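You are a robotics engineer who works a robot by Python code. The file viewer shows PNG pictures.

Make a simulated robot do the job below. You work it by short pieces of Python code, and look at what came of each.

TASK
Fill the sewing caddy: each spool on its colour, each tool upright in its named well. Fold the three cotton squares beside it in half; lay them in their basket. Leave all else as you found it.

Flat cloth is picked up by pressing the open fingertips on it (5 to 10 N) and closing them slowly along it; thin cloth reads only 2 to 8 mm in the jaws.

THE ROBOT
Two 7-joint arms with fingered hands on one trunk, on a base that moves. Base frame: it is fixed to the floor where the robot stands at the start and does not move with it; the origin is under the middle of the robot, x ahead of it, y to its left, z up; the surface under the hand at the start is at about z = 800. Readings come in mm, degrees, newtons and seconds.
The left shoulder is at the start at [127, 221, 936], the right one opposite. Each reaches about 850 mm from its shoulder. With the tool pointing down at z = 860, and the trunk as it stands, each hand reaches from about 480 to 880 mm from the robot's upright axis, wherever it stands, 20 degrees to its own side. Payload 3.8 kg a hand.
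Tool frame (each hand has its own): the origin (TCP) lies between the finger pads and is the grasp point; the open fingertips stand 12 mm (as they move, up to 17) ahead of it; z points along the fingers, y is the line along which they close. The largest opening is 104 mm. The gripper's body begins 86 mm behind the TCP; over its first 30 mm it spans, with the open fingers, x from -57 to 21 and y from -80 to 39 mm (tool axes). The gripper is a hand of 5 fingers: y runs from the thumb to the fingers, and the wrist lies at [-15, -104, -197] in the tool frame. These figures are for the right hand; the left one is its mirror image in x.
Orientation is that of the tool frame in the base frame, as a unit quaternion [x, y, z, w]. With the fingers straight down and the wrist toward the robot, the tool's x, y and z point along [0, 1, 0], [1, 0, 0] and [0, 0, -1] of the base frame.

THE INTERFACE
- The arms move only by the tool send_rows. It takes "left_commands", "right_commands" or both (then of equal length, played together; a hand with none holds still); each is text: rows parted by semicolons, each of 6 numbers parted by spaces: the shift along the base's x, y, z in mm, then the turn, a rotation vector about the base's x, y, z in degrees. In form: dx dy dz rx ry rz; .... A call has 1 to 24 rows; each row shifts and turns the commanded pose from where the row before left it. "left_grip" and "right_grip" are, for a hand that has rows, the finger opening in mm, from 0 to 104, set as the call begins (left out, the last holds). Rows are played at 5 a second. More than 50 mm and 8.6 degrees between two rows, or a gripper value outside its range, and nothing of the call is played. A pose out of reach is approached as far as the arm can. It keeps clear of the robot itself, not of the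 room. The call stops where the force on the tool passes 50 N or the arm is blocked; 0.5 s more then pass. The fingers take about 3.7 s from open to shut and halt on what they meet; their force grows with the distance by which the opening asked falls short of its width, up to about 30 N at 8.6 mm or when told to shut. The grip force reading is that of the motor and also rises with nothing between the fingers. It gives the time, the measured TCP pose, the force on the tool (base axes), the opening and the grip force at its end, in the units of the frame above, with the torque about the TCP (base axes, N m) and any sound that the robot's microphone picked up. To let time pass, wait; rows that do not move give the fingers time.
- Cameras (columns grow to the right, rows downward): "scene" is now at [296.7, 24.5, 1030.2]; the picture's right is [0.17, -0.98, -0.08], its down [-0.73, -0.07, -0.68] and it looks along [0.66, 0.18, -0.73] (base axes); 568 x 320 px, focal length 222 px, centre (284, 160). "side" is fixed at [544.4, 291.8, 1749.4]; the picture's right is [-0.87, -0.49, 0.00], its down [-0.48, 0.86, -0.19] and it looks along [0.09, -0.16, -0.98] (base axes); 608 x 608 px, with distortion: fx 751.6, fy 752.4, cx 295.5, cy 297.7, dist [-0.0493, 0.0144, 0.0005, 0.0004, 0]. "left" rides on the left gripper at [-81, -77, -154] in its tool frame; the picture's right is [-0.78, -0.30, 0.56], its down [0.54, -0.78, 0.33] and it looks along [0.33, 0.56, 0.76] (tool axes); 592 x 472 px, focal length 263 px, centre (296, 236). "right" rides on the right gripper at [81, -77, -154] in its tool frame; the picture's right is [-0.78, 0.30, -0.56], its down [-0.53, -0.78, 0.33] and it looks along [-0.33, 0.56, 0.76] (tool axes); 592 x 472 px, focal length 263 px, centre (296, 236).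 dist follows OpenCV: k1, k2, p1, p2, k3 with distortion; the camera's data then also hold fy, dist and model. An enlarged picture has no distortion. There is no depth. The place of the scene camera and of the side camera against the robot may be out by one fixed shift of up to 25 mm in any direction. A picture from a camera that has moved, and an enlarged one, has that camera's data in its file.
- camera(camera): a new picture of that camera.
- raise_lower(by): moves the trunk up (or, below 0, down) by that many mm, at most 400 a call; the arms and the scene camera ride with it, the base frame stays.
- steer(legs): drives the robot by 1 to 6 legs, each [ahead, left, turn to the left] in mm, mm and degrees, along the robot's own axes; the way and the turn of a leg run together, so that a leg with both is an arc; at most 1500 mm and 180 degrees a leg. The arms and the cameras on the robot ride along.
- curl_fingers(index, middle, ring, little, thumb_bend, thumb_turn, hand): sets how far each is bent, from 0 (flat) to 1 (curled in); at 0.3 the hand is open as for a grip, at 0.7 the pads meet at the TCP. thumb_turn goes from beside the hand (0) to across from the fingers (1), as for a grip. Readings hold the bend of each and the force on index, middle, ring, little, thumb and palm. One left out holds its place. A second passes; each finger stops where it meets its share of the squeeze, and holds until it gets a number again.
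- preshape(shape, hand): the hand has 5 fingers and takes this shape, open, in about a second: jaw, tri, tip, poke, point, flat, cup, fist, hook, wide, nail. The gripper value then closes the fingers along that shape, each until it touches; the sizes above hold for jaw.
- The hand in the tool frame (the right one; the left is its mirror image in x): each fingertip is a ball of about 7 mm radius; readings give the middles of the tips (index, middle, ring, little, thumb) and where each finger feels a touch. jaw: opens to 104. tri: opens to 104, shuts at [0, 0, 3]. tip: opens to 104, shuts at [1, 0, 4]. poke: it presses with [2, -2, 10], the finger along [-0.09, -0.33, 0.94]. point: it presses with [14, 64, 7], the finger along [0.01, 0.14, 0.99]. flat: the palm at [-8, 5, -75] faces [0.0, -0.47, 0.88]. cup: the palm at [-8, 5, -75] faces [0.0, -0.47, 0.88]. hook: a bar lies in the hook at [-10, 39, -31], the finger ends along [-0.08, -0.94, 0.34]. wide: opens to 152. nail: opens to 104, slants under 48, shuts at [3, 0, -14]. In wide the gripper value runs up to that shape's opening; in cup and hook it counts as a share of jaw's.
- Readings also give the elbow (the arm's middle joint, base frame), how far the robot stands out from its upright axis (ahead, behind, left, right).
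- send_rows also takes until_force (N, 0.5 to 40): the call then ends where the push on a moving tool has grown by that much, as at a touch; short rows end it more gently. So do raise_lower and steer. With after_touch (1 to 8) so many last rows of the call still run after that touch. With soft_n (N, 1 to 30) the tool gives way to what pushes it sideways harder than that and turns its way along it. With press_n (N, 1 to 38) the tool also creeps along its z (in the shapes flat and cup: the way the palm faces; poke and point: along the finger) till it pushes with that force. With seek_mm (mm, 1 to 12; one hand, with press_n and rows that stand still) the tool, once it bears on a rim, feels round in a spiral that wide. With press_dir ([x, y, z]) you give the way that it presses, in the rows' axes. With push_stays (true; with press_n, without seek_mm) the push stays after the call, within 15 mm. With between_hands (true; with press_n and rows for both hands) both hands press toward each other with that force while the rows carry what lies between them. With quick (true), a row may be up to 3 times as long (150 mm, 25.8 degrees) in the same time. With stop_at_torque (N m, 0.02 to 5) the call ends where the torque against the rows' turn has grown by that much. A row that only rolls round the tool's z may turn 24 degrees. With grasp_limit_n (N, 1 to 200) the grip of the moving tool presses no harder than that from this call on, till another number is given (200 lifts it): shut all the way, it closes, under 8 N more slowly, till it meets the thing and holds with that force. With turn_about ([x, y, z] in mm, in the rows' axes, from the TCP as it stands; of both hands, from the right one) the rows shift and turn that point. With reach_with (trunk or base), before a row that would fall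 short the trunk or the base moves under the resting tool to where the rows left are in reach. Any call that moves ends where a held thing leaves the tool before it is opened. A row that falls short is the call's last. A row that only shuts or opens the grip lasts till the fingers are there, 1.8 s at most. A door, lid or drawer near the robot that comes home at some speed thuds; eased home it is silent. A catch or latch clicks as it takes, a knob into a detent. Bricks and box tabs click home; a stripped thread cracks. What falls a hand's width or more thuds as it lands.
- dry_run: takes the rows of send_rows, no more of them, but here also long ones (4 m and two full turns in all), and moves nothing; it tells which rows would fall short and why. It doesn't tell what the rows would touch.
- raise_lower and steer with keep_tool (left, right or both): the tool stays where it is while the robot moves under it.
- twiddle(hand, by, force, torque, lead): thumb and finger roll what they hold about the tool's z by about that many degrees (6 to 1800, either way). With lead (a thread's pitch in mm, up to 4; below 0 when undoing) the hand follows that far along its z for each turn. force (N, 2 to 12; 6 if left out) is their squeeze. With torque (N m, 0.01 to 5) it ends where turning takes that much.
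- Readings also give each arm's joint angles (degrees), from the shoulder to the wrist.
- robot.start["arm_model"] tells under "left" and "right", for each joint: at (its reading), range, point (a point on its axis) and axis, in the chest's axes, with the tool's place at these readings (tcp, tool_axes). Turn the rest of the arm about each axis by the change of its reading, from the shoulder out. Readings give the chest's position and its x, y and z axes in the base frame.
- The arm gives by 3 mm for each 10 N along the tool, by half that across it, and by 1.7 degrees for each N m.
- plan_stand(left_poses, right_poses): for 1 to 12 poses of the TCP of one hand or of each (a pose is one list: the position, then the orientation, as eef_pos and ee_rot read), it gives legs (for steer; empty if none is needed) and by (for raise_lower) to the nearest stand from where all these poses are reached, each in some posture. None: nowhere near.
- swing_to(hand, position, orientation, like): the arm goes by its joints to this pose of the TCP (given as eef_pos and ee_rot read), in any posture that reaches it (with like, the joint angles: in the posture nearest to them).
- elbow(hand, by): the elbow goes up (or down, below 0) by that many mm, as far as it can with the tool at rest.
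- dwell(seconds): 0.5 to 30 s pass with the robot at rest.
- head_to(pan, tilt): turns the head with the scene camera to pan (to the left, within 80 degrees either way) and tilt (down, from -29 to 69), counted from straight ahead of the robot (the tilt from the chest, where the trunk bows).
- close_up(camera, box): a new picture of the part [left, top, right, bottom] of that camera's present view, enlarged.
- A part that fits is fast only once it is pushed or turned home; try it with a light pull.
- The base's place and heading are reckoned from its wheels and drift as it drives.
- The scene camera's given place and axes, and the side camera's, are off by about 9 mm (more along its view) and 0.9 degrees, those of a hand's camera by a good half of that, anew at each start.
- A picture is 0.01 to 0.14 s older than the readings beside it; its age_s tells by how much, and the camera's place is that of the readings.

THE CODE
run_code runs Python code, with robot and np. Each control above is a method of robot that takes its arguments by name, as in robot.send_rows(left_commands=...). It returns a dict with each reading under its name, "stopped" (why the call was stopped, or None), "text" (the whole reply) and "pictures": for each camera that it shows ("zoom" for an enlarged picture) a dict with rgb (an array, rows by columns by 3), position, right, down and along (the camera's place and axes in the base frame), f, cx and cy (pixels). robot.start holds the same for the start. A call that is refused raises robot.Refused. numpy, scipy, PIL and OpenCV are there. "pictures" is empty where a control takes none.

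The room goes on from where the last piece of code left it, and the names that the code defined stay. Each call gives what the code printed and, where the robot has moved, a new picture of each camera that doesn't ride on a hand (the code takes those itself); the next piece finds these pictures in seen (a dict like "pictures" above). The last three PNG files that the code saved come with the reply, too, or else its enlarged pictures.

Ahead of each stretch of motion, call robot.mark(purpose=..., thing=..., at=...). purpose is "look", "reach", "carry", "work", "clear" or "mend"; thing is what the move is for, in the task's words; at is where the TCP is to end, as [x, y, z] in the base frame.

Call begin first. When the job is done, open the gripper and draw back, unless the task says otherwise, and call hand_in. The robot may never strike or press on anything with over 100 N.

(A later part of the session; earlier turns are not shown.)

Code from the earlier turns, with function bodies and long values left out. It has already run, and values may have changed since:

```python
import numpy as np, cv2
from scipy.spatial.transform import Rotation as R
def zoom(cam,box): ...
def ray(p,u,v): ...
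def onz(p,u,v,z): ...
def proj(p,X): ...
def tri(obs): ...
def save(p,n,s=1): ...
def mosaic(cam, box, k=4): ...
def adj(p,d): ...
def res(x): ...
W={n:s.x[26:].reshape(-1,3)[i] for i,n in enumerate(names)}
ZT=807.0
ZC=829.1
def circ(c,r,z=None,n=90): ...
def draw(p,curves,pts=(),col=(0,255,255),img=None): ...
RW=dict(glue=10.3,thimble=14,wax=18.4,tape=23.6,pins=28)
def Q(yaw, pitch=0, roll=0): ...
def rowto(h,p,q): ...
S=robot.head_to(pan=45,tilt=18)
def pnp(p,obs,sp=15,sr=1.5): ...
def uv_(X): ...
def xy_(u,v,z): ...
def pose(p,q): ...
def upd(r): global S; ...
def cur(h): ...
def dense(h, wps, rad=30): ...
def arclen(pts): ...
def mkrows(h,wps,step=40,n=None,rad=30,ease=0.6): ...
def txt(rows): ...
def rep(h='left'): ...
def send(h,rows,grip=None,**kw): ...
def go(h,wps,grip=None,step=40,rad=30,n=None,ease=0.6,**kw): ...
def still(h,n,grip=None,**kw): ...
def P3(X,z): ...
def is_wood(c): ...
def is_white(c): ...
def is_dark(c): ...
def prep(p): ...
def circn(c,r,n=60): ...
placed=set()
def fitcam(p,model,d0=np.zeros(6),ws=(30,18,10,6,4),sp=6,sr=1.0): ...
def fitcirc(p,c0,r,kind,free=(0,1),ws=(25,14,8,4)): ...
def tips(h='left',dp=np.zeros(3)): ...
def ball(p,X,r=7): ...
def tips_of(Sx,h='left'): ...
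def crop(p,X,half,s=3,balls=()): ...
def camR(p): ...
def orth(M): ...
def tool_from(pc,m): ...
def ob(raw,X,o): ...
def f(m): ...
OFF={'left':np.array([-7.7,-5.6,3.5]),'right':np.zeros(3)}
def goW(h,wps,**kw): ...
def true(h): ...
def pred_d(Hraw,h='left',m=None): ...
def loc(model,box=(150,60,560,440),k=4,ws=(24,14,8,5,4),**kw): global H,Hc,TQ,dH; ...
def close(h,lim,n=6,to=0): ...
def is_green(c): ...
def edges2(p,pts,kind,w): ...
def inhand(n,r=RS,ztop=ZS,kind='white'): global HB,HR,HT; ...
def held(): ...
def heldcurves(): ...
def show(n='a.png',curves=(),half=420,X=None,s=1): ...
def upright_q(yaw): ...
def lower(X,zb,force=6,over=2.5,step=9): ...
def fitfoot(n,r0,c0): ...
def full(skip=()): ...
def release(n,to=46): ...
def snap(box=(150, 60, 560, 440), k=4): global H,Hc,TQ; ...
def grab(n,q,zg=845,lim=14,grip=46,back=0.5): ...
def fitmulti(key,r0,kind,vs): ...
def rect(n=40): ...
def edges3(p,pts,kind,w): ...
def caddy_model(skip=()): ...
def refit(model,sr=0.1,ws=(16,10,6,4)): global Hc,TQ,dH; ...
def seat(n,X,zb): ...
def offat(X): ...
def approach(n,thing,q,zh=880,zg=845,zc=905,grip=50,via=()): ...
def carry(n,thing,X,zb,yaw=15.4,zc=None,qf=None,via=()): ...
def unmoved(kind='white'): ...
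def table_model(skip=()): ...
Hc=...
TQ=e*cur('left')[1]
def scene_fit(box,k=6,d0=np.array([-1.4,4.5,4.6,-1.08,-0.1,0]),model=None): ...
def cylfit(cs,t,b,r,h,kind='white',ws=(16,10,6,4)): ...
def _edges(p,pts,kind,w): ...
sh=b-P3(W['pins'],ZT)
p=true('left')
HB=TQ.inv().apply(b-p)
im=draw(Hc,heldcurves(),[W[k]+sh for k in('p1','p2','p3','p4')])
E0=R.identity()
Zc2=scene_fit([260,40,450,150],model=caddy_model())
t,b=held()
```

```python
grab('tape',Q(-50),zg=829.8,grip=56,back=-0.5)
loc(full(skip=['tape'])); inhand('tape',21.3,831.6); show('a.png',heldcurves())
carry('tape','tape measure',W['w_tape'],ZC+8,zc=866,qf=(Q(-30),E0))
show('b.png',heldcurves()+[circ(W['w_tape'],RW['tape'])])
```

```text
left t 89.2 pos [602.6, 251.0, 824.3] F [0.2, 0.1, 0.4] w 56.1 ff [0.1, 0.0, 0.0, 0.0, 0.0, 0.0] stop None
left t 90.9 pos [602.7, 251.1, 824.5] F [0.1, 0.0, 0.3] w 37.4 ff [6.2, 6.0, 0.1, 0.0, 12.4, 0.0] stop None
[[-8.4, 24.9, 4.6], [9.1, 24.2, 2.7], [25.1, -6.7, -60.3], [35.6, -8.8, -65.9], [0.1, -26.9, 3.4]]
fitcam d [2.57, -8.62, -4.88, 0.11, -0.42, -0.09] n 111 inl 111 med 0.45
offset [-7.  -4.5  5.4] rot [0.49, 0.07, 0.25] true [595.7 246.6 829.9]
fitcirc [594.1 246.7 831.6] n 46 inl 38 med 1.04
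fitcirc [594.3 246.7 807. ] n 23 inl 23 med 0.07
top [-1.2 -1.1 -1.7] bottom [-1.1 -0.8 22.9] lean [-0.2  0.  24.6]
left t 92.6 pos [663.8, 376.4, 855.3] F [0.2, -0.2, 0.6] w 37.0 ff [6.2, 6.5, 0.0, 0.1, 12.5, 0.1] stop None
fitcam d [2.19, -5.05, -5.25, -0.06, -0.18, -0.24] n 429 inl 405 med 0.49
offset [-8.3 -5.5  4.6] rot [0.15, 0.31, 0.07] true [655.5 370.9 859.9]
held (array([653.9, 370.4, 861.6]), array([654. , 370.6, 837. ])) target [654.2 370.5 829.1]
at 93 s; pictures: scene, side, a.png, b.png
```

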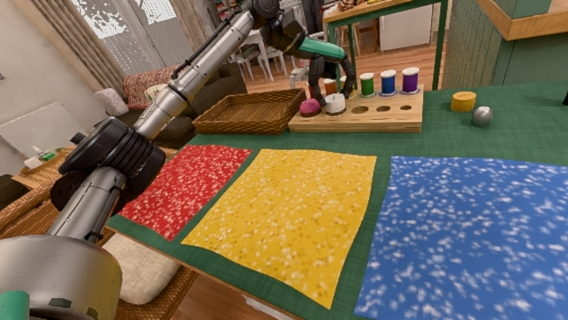

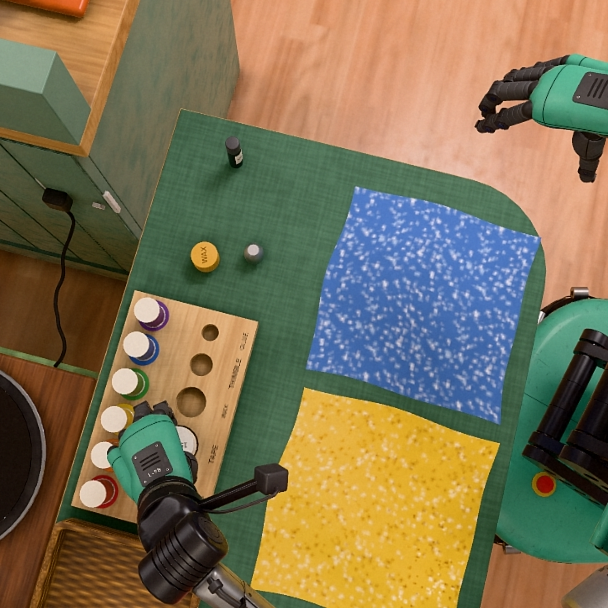

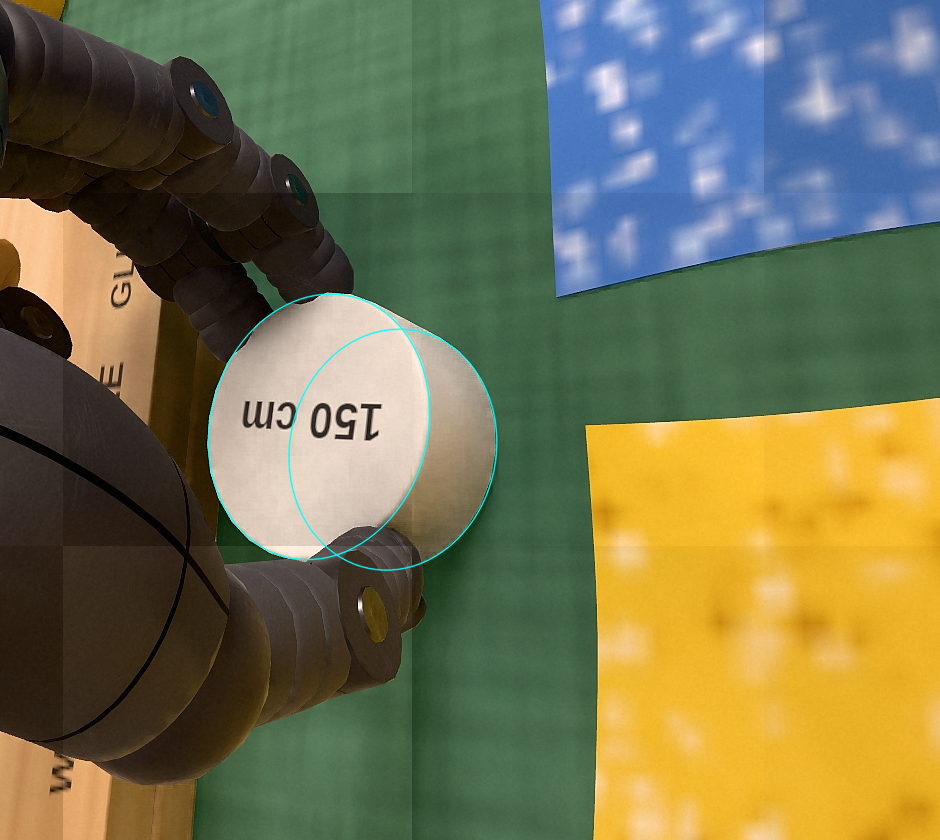

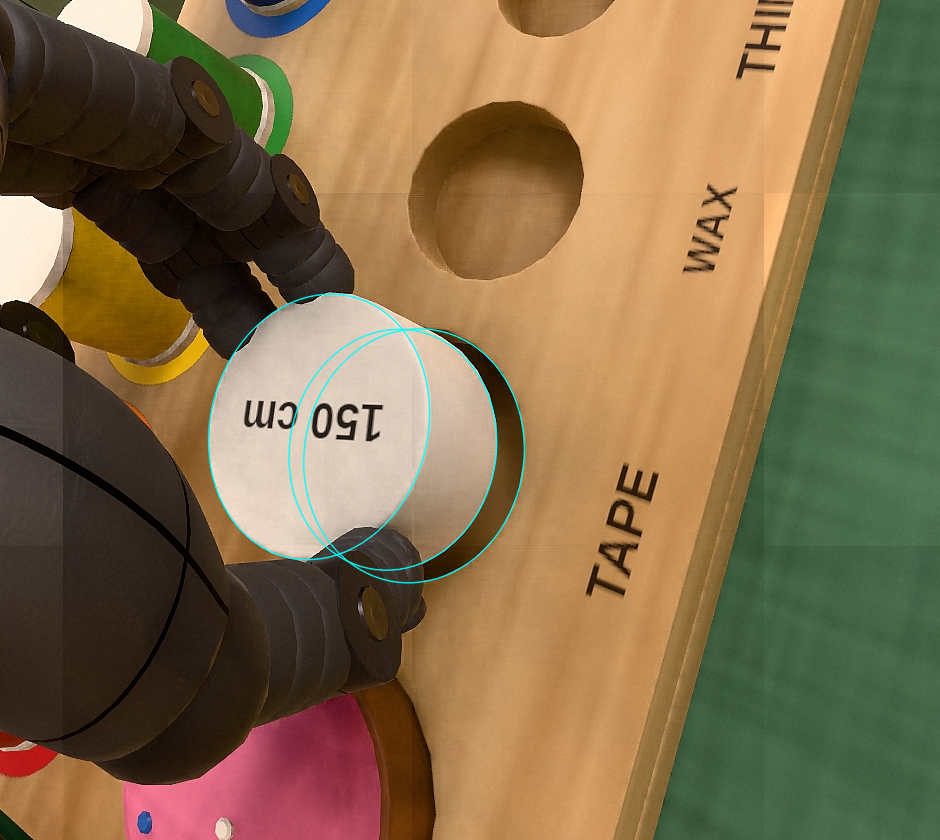

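```python
r=lower(W['w_tape'],ZC-12,force=5,over=0.0,step=7)
loc(caddy_model()); t,b=held(); print(t,b); show('c.png',heldcurves())
if b[2]<ZC-8:
    release('tape measure',51); placed.add('tape')
    approach('wax','wax',Q(-10),zh=865,zg=831,zc=888,grip=51,via=[(xy_(735,40,894),Q(-15))])
    show('a.png',[circ(W['wax'],16.2),circ(W['wax'],16.2,ZT),circ(W['thimble'],6),circ(W['thimble'],11.6,ZT)])
    print(fitcirc(Hc,W['wax'],16.0,'wax',ws=(10,6,4))-W['wax'])
```

```text
left t 93.9 pos [664.5, 376.3, 836.2] F [0.1, 0.1, 0.4] w 37.0 ff [6.2, 6.6, 0.0, 0.1, 12.5, 0.0] stop None
corr [ 0.2 -0.1  0. ] bottom now [654.7 370.5 817.9]
fitcam d [2.04, -5.38, -4.71, 0.01, -0.2, -0.25] n 412 inl 387 med 0.5
offset [-8.6 -5.7  5.3] rot [0.19, 0.37, 0.07] true [655.9 370.6 841.5]
[654.4 370.2 843.2] [654.4 370.3 818.6]
left t 95.6 pos [663.8, 377.1, 836.0] F [0.2, 0.1, 0.3] w 50.6 ff [0.0, 0.0, 0.0, 0.1, 0.0, 0.0] stop None
left t 97.8 pos [756.7, 158.4, 860.9] F [0.0, 0.1, 0.3] w 50.8 ff [0.1, 0.0, 0.0, 0.0, 0.0, 0.0] stop None
fitcam d [-1.47, 2.04, -7.35, 0.3, -0.86, -0.33] n 110 inl 91 med 0.49
offset [-9.4 -1.4  3.7] rot [0.24, -0.32, -0.01] true [747.3 157.  864.6]
fitcirc [745.8 156.8 832.1] n 60 inl 29 med 1.58
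[-0.8 -0.1  0. ]
at 98 s; pictures: scene, side, c.png, a.png
```

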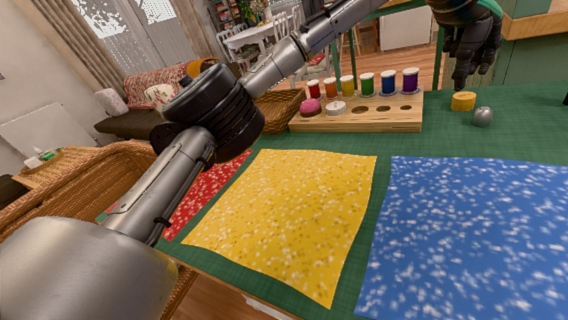

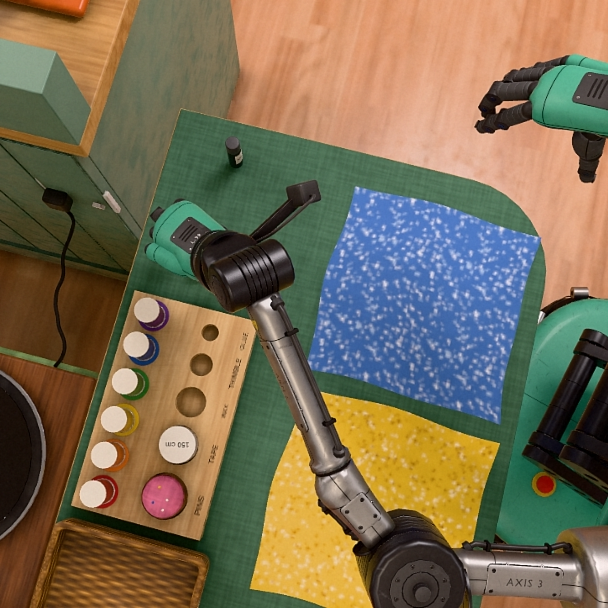

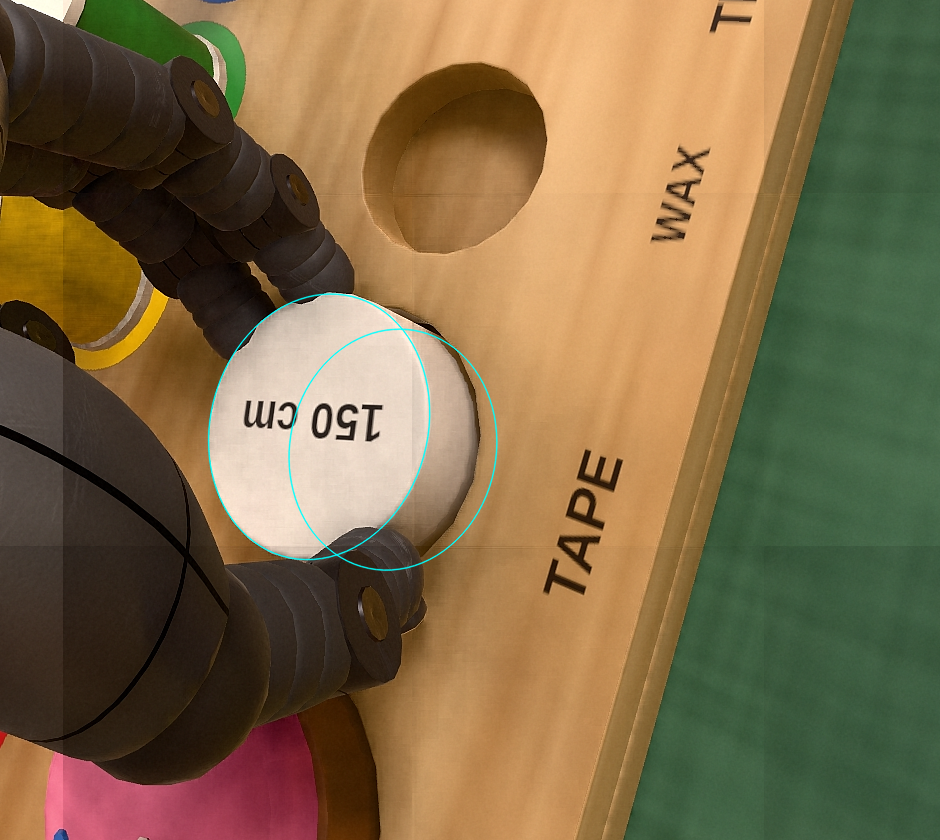

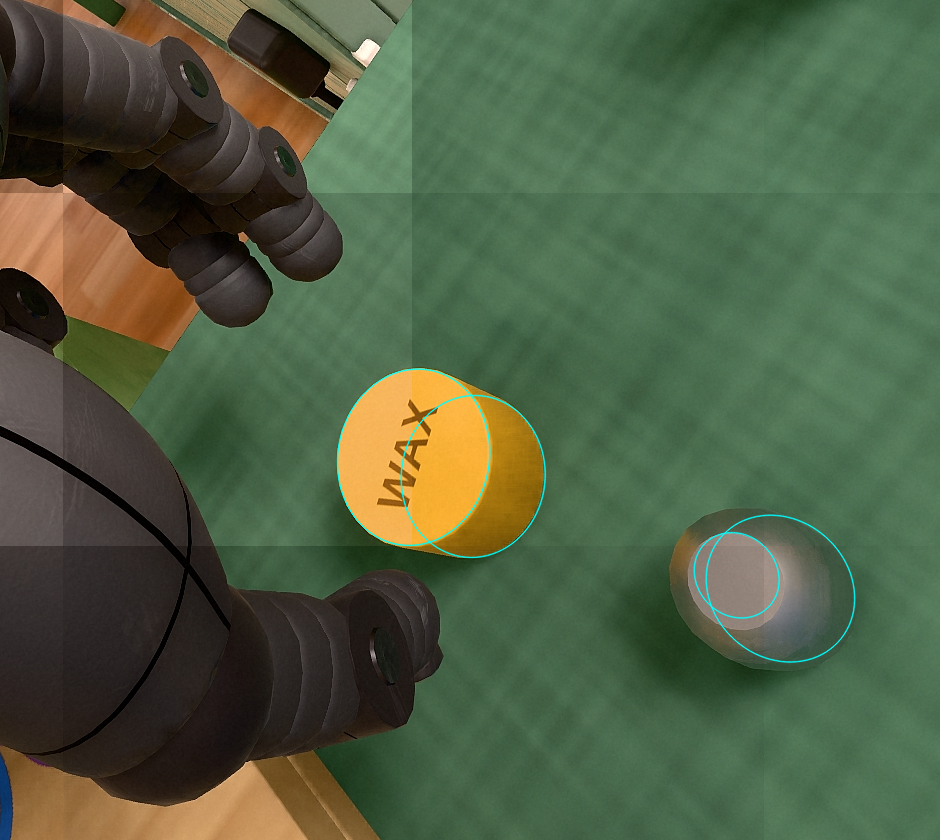

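```python
grab('wax',Q(-10),zg=829.6,grip=48,back=-0.5,lim=12)
snap(); HR=16.2; b=fitcirc(Hc,P3(W['wax'],ZT),16.2,'foot',ws=(12,8,4)); t=fitcirc(Hc,W['wax'],16.2,'wax',ws=(12,8,4))
p=true('left'); HB=TQ.inv().apply(b-p); HT=TQ.inv().apply(t-p); print(HT,HB); show('a.png',heldcurves())
carry('wax','wax',W['w_wax'],ZC+8,zc=880,qf=(Q(-30),E0),via=[(xy_(725,30,887),Q(-22))])
show('b.png',heldcurves()+[circ(W['w_wax'],RW['wax'])])
```

```text
left t 98.6 pos [756.1, 158.0, 826.0] F [0.2, -0.1, 0.6] w 47.7 ff [0.0, 0.0, 0.0, 0.1, 0.1, 0.0] stop None
left t 100.3 pos [756.0, 157.8, 825.8] F [0.3, -0.1, 0.8] w 29.0 ff [3.4, 4.3, 0.0, 0.0, 7.3, 0.1] stop None
[[-7.4, 20.0, 3.7], [9.2, 21.0, 4.1], [25.6, -6.4, -58.8], [35.9, -7.6, -65.9], [0.5, -20.4, 3.3]]
fitcirc [746.  156.4 807. ] n 23 inl 22 med 0.44
fitcirc [745.6 156.3 832.1] n 51 inl 39 med 0.6
[-0.3 -1.  -2.6] [-0.  -0.5 22.5]
left t 102.4 pos [678.0, 324.6, 855.2] F [0.0, -0.1, 0.4] w 26.6 ff [4.5, 5.7, 0.0, 0.0, 10.4, 0.2] stop None
fitcam d [2.19, -4.87, -5.15, 0.05, -0.21, -0.18] n 321 inl 308 med 0.48
offset [-8.5 -4.9  5. ] rot [0.17, 0.28, 0.18] true [669.5 319.7 860.2]
held (array([668.6, 319.9, 862.8]), array([669.1, 320. , 837.7])) target [668.1 320.  829.1]
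at 102 s; pictures: scene, side, a.png, b.png
```

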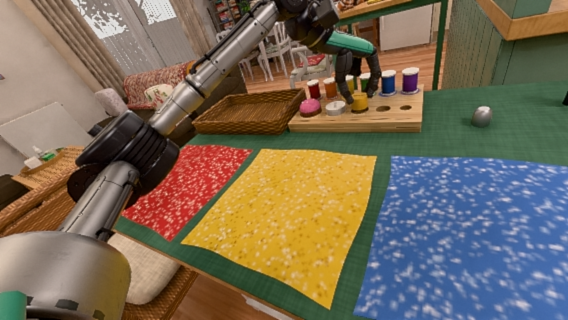

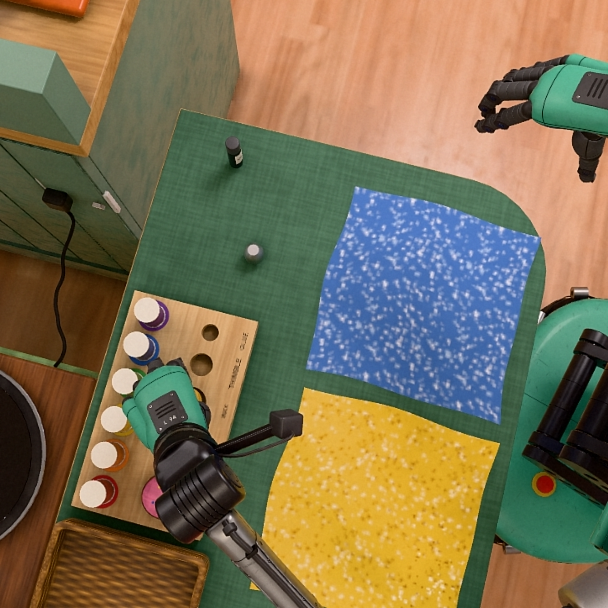

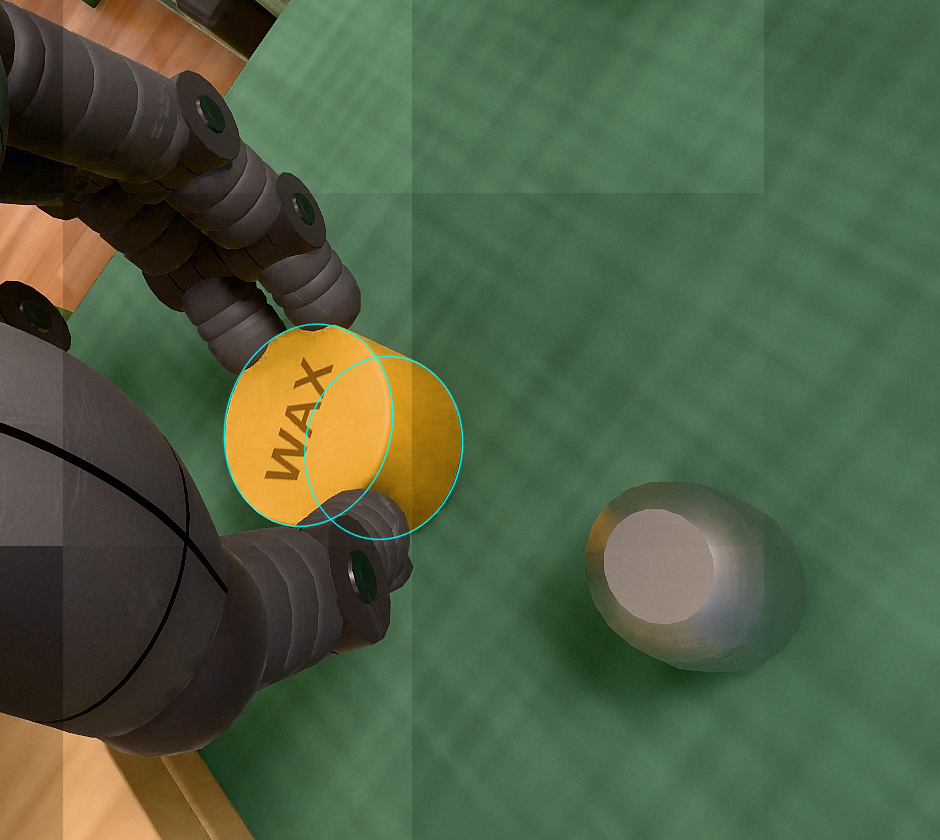

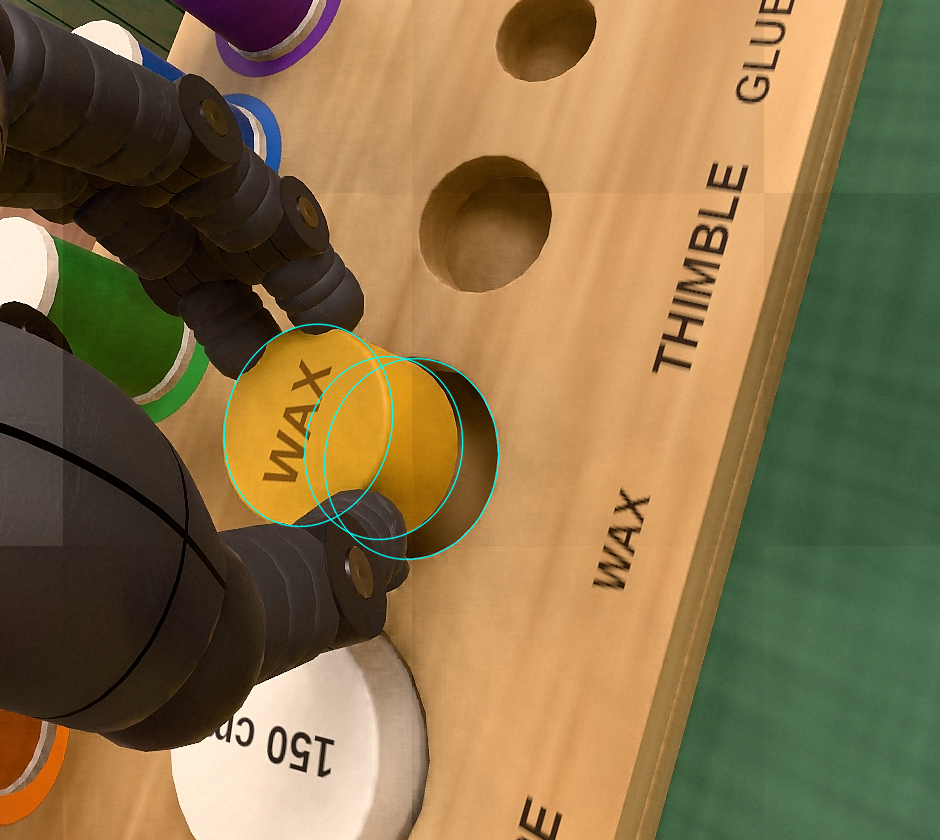

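```python
HB=HB+[0.7,-0.2,0]; HT=HT+[0.3,-0.2,0]
r=lower(W['w_wax'],ZC-12,force=5,over=0.5,step=7)
loc(caddy_model()); t,b=held(); print(t,b); show('c.png',heldcurves())
if b[2]<ZC-8:
    release('wax',42); placed.add('wax')
    approach('thimble','thimble',Q(-10),zh=862,zg=825,zc=872,grip=42)
    show('a.png',[circ(W['thimble'],6.6),circ(W['thimble'],11.8,ZT),circ(W['glue'],8.2,ZT)]+[m[0] for m in full()])
    z=mosaic('scene',[450,85,520,145],6); zc=adj(z,np.array([-1.3,4.5,7.8,-1.13,0.23,-0.05])); save(draw(zc,[circ(W['thimble'],6.6),circ(W['thimble'],11.8,ZT),circ(W['thimble'],11.8,ZT+14)]),'b.png',2)
```

```text
left t 103.7 pos [676.5, 323.5, 837.6] F [1.0, -0.2, 4.5] w 26.8 ff [4.8, 6.1, 0.0, 0.0, 10.3, 0.1] stop None
corr [-1.2 -0.7  0. ] bottom now [667.7 319.6 820.1]
fitcam d [2.34, -4.84, -4.64, 0.04, -0.2, -0.18] n 322 inl 303 med 0.5
offset [-8.5 -4.9  5. ] rot [0.15, 0.34, 0.04] true [668.  318.6 842.6]
[667.  319.2 845.2] [667.8 319.6 820.1]
left t 106.1 pos [677.2, 323.6, 837.3] F [-0.1, 0.1, 0.3] w 41.8 ff [0.0, 0.1, 0.0, 0.0, 0.0, 0.0] stop None
left t 108.2 pos [706.5, 122.7, 854.6] F [0.0, 0.1, 0.4] w 41.8 ff [0.0, 0.0, 0.1, 0.0, 0.0, 0.0] stop None
fitcam d [0.8, 1.84, -5.37, 0.16, -0.46, -0.18] n 150 inl 149 med 0.49
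offset [-8.5 -1.6  5.1] rot [0.07, 0.04, 0.16] true [698.  121.1 859.7]
at 108 s; pictures: scene, side, c.png, a.png, b.png
```

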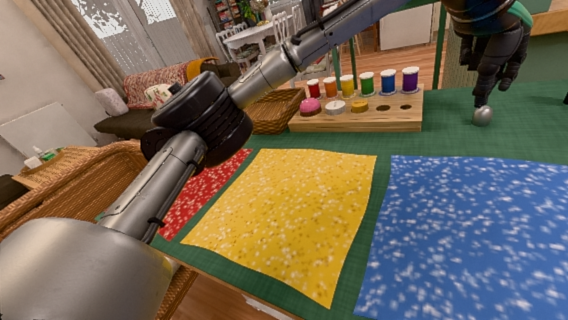

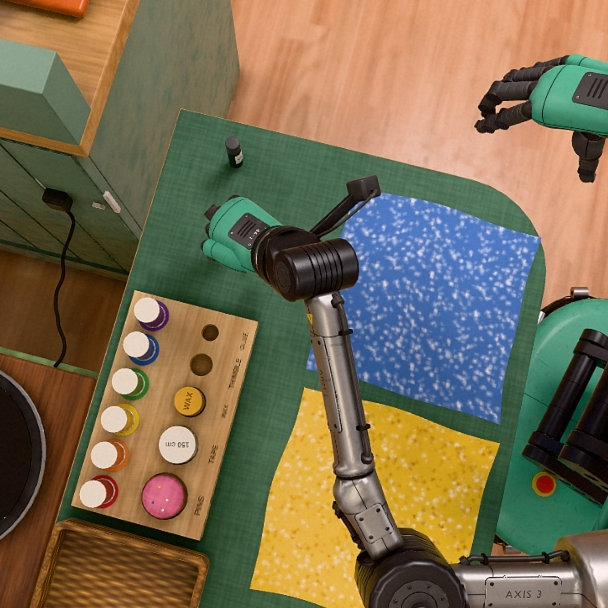

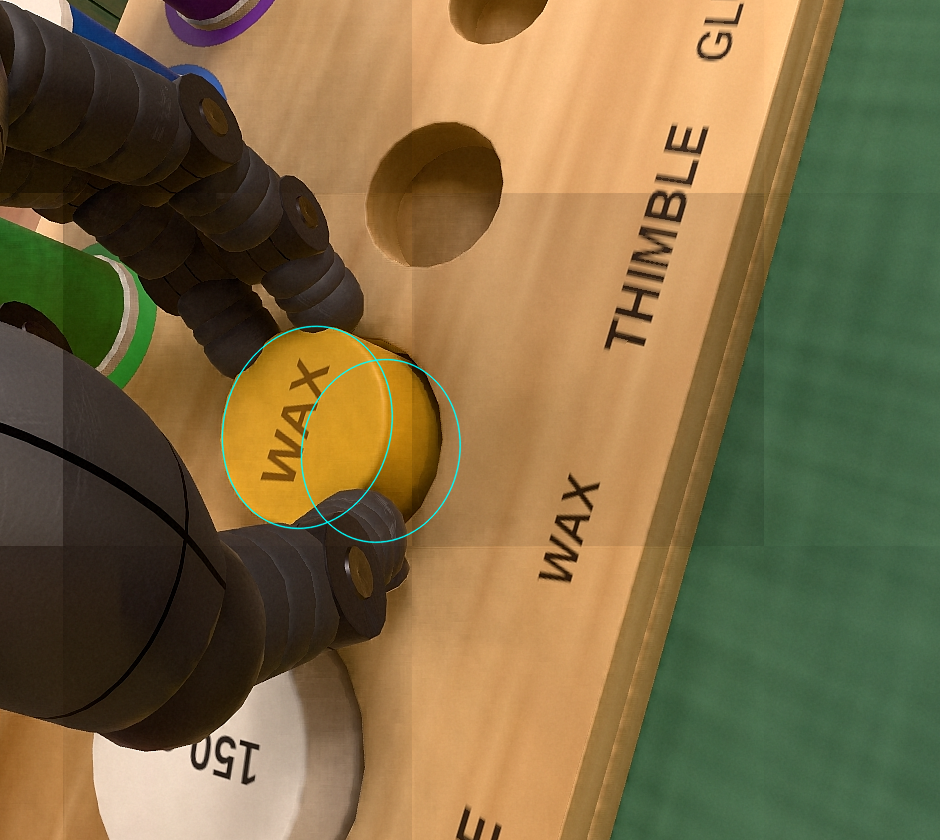

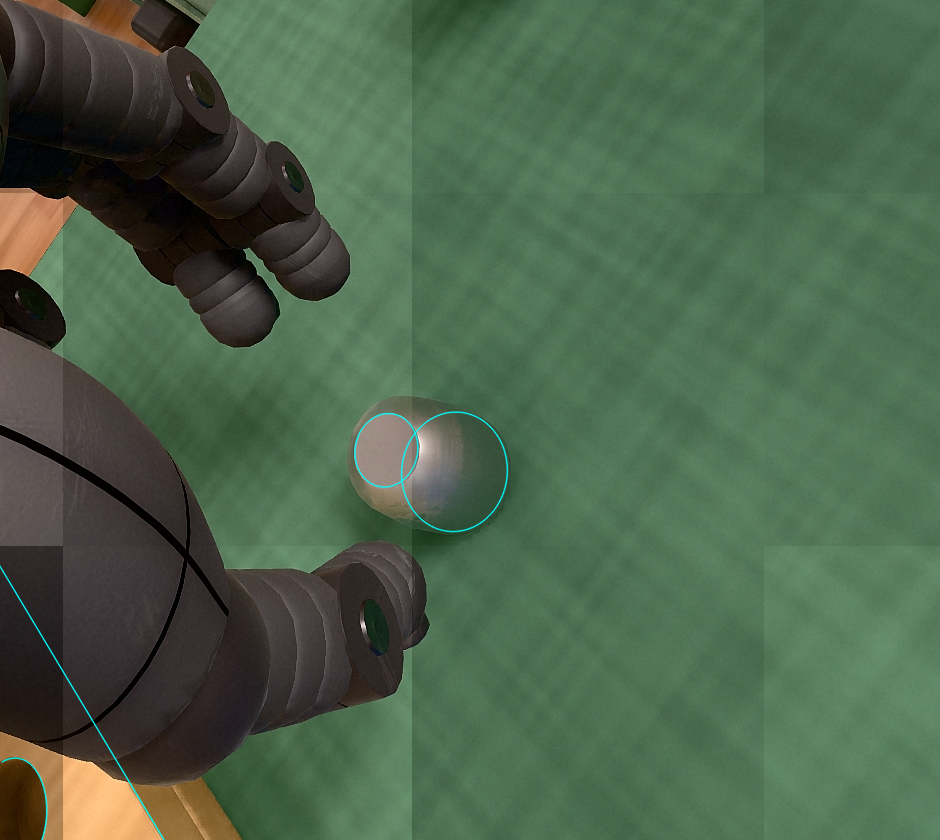

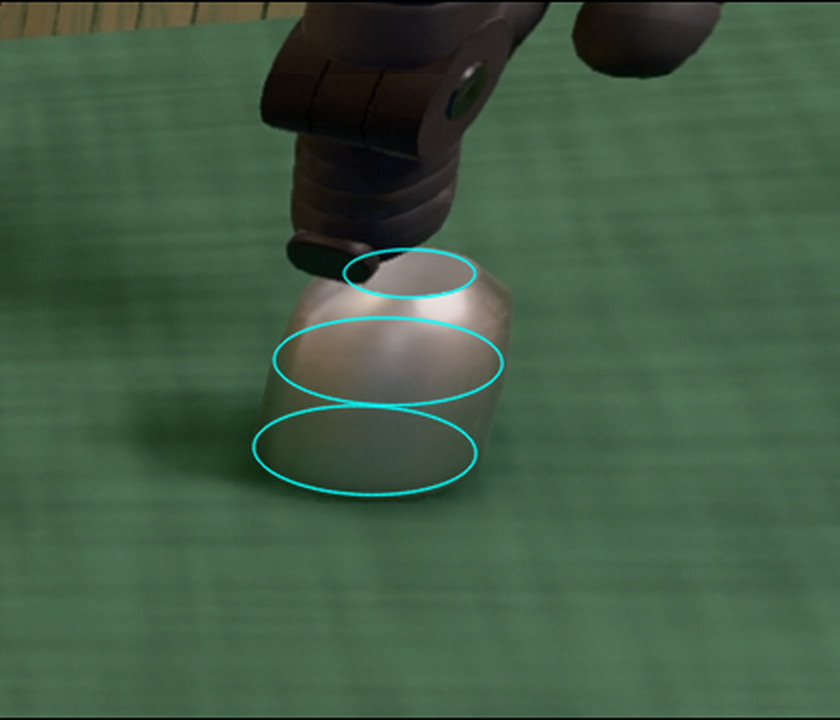

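```python
grab('thimble',Q(-10),zg=827.0,grip=39,back=-0.3,lim=10)
loc(full(skip=['thimble'])); t=fitcirc(Hc,W['thimble'],6.6,'any',ws=(12,8,4,3)); HR=11.9
p=true('left'); HT=TQ.inv().apply(t-p); HB=TQ.inv().apply(P3(t,ZT-0.5)-p); print(HT,HB); show('a.png',heldcurves()[1:]+[circ(t,6.6)],half=200,s=2)
```

```text
left t 109.0 pos [705.4, 123.4, 821.5] F [0.3, 0.1, 0.2] w 40.0 ff [0.1, 0.0, 0.0, 0.0, 0.1, 0.0] stop None
left t 110.9 pos [705.0, 123.0, 822.5] F [-0.1, 0.0, 1.0] w 14.3 ff [3.0, 4.1, 0.0, 0.0, 6.4, 0.1] stop None
[[-8.2, 15.1, 4.3], [8.5, 15.1, 3.3], [23.2, -7.0, -60.2], [35.8, -7.5, -66.8], [-0.3, -15.8, 3.4]]
fitcam d [2.1, 1.12, -5.85, 0.45, -0.43, 0.12] n 104 inl 104 med 0.49
offset [-7.4 -0.9  4.8] rot [0.41, 0.09, 0.36] true [697.6 122.1 827.3]
fitcirc [697.9 122.  834.2] n 59 inl 45 med 0.82
[-0.   0.3 -7. ] [-0.2  0.4 20.8]
at 111 s; pictures: scene, side, a.png
```

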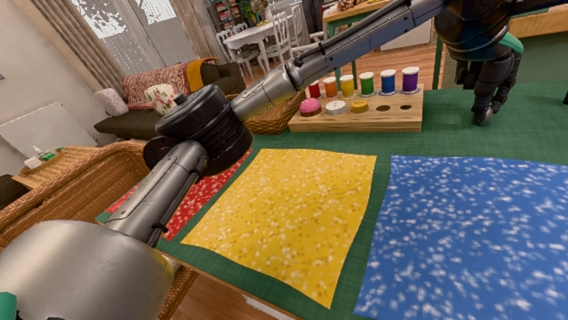

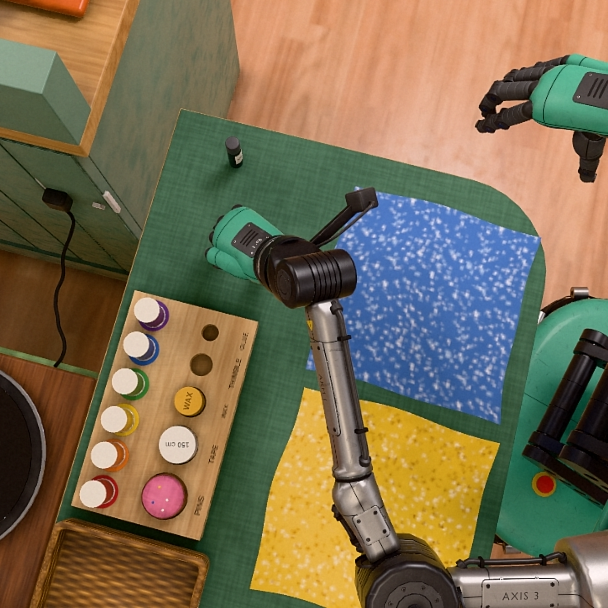

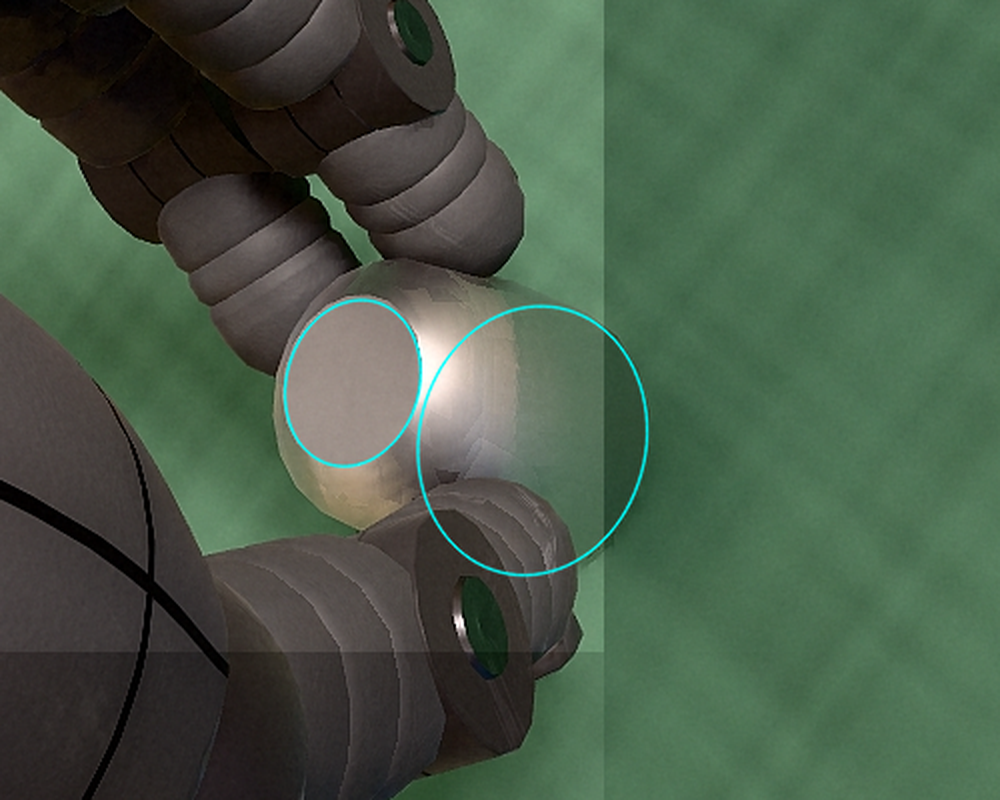

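```python
carry('thimble','thimble',W['w_thimble'],ZC+8,zc=864,qf=(Q(-15),E0))
show('b.png',heldcurves()[1:]+[circ(held()[0],6.6),circ(W['w_thimble'],RW['thimble'])],half=250,s=1.6)
Zc2=scene_fit([290,50,450,140],model=caddy_model()); save(draw(Zc2,heldcurves()[1:]+[circ(W['w_thimble'],RW['thimble'])]),'c.png')
```

```text
left t 112.6 pos [689.4, 281.0, 853.0] F [-0.5, 0.0, 0.7] w 15.4 ff [2.4, 5.0, 0.0, 0.0, 6.3, 0.0] stop None
fitcam d [1.8, -1.5, -4.86, 0.16, -0.21, -0.11] n 269 inl 260 med 0.5
offset [-8.7 -4.   5.2] rot [0.04, 0.36, 0.17] true [680.7 277.  858.2]
held (array([680.9, 276.9, 865.2]), array([681.1, 276.7, 837.5])) target [680.4 275.3 829.1]
fitcam d [-0.81, 5.1, 7.46, -1.15, 0.22, -0.08] n 306 inl 290 med 0.36
at 113 s; pictures: scene, side, b.png, c.png
```

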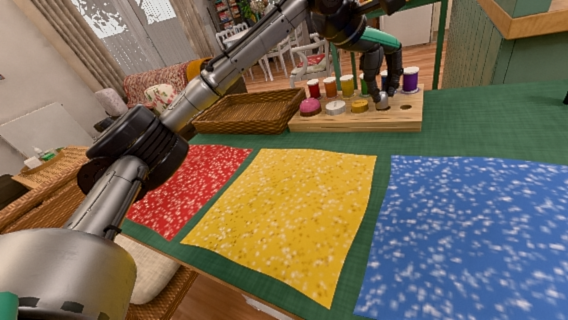

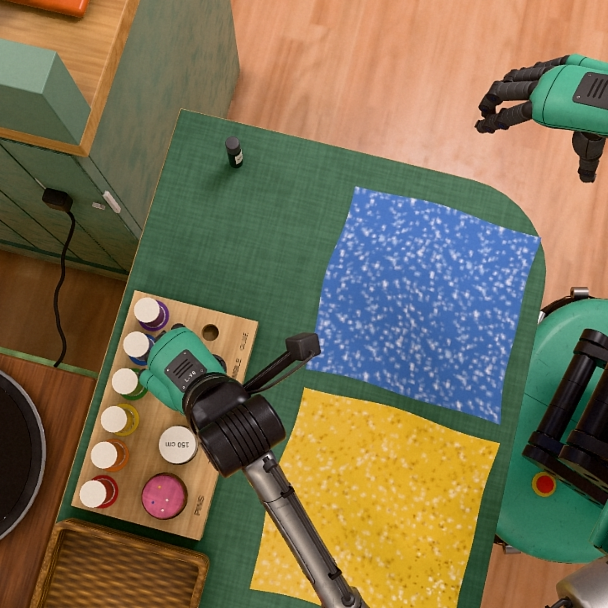

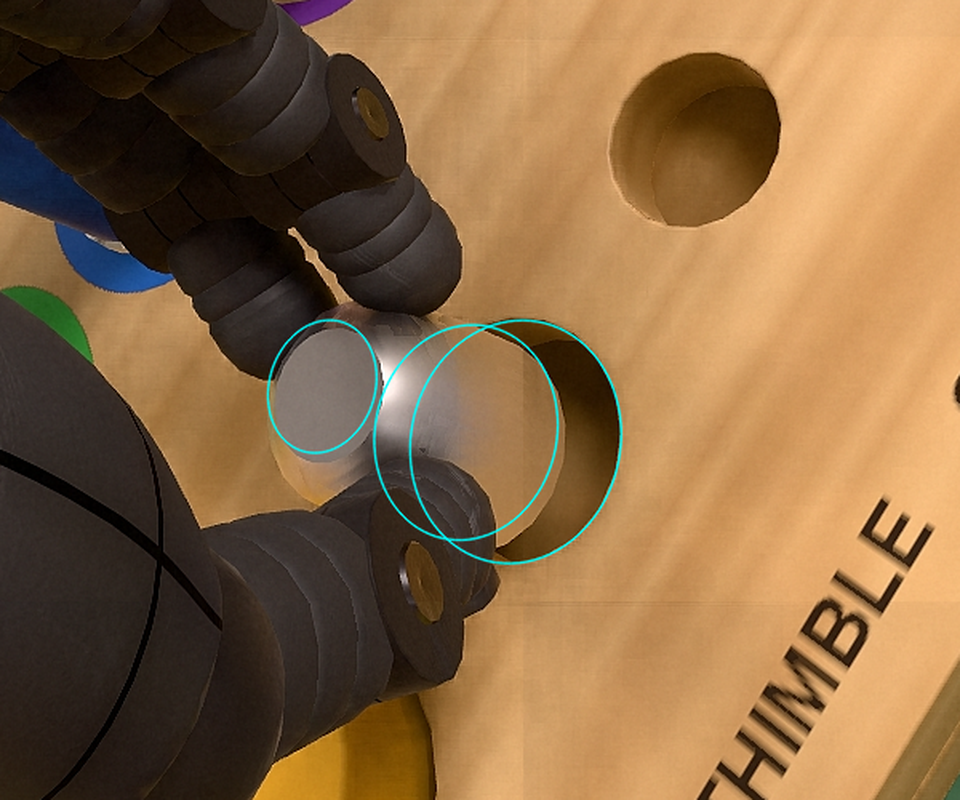

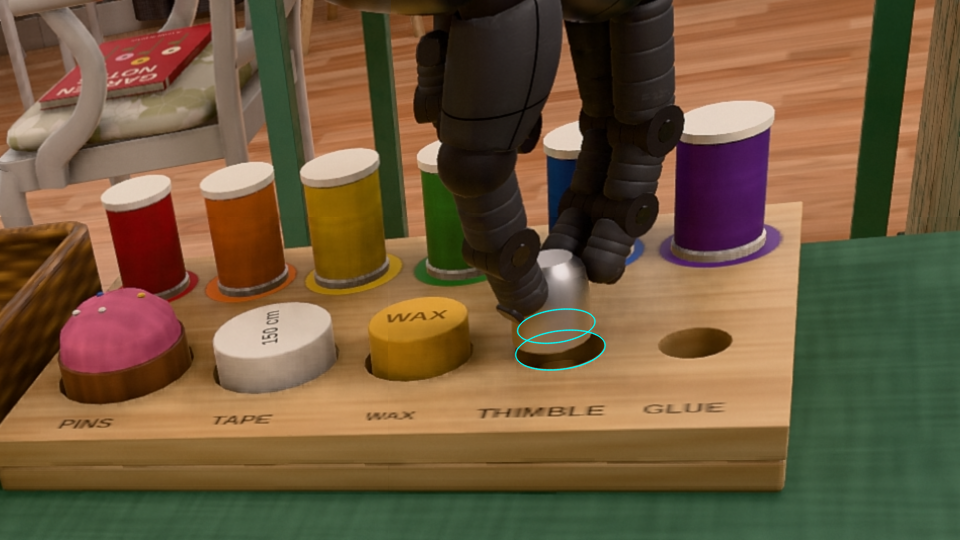

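```python
t,b=held(); b2,e=tri([(Hc,*(proj(Hc,b)+[4,7])),(Zc2,*(proj(Zc2,b)+[-3,9]))]); print(b2,e)
d=TQ.inv().apply(b2-b); HB=HB+d; HT=HT+d*[0.6,0.6,1]
r=lower(W['w_thimble'],ZC-11.5,force=4,over=0.0,step=6); print(S['left_touch'])
loc(caddy_model()); t,b=held(); print(t,b); show('c.png',heldcurves()[1:]+[circ(t,6.6)],half=250,s=1.5)
```

```text
[681.5 278.  833.8] [0.044063197072322445, 0.044063197072403464]
left t 114.1 pos [688.4, 277.1, 837.8] F [0.0, -0.6, 1.9] w 15.4 ff [2.3, 5.5, 0.0, 0.0, 7.0, 0.1] stop None
corr [-1.1 -2.8  0. ] bottom now [680.5 274.1 818.6]
[[-4.6, 8.8, 4.4], [7.7, 10.4, 3.4], None, None, [0.7, -9.6, 2.9]]
fitcam d [2.46, -1.14, -3.44, 0.05, 0.11, -0.19] n 252 inl 221 med 0.5
offset [-8.8 -4.   5.7] rot [-0.01, 0.67, 0.09] true [679.6 273.1 843.5]
[680.1 273.8 846.8] [680.3 274.1 819.1]
at 114 s; pictures: scene, side, c.png
```

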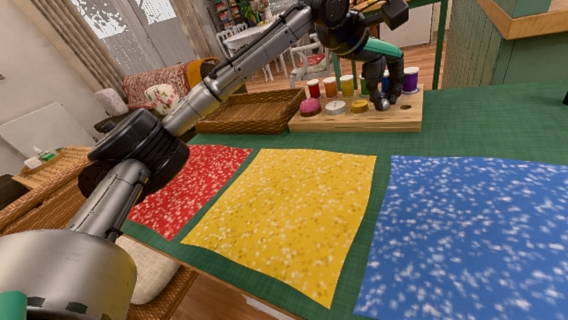

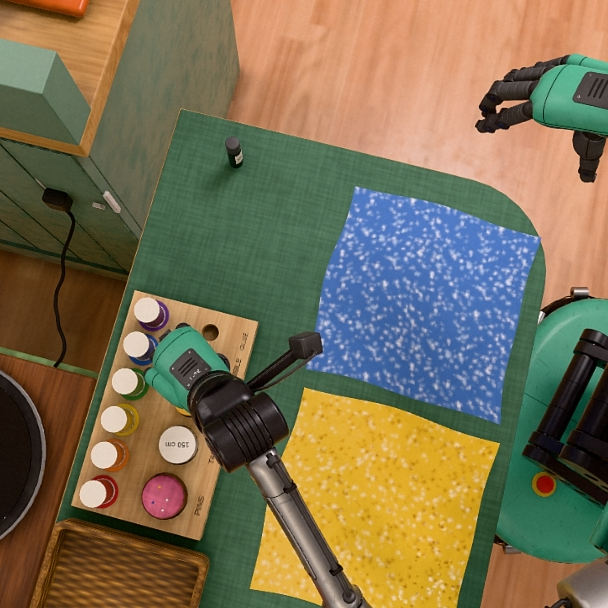

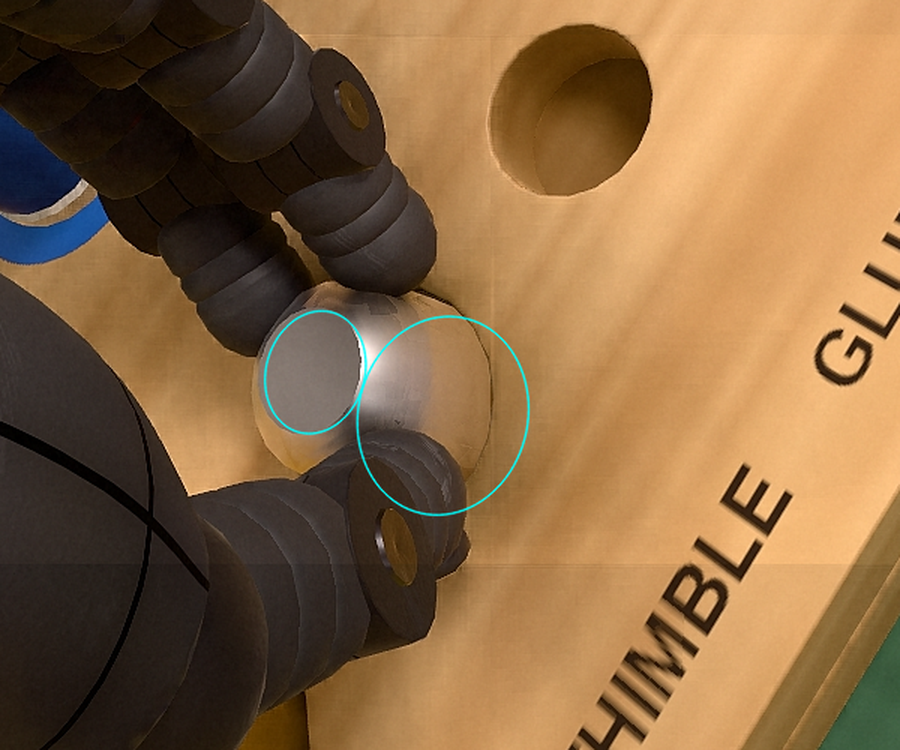

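```python
o=offat(W['glue']); print(o)
for z in (850,892,900): print(robot.dry_run(left_commands=rowto('left',P3(W['glue'],z)-o,Q(-10)))['text'][:100])
release('thimble',34); placed.add('thimble')
p=true('left'); robot.mark(purpose='reach',thing='glue stick',at=list(P3(W['glue'],852)-o))
rows=mkrows('left',[(P3(p,880)-OFF['left'],None),(xy_(735,-40,896)-o,Q(-12)),(P3(W['glue'],897)+[-8,20,0]-o,Q(-10)),(P3(W['glue'],892)-o,Q(-10))],rad=22)
t=robot.dry_run(left_commands=txt(rows))['text']; print(len(rows),t[:200]); assert t.startswith('every')
send('left',rows,38); OFF['left']=o.copy(); snap()
show('a.png',[circ(W['glue'],8.2),circ(W['glue'],8.2,ZT)],half=250,s=1.6)
save(mosaic('right',[190,70,300,170],6),'b.png')
```

```text
[-10.    0.1   3.7]
every row is in reach
left fingertips at the last pose, as now bent (base frame): [[801.0, 15.0, 841
every row is in reach
left fingertips at the last pose, as now bent (base frame): [[801.0, 15.0, 883
every row is in reach
left fingertips at the last pose, as now bent (base frame): [[801.0, 15.0, 891
left t 115.8 pos [688.6, 277.2, 837.3] F [0.1, 0.0, 0.5] w 33.4 ff [0.1, 0.0, 0.0, 0.0, 0.0, 0.0] stop None
9 every row is in reach
left fingertips at the last pose, as now bent (base frame): [[812.0, 13.0, 883.0], [815.0, 31.0, 883.0], [788.0, 52.0, 944.0], [789.0, 64.0, 950.0], [765.0, 30.0, 884.0]]
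left t 118.1 pos [789.1, 25.6, 887.6] F [-0.2, 0.2, 0.5] w 36.5 ff [0.1, 0.0, 0.0, 0.1, 0.0, 0.0] stop None
at 118 s; pictures: scene, side, a.png, b.png
```

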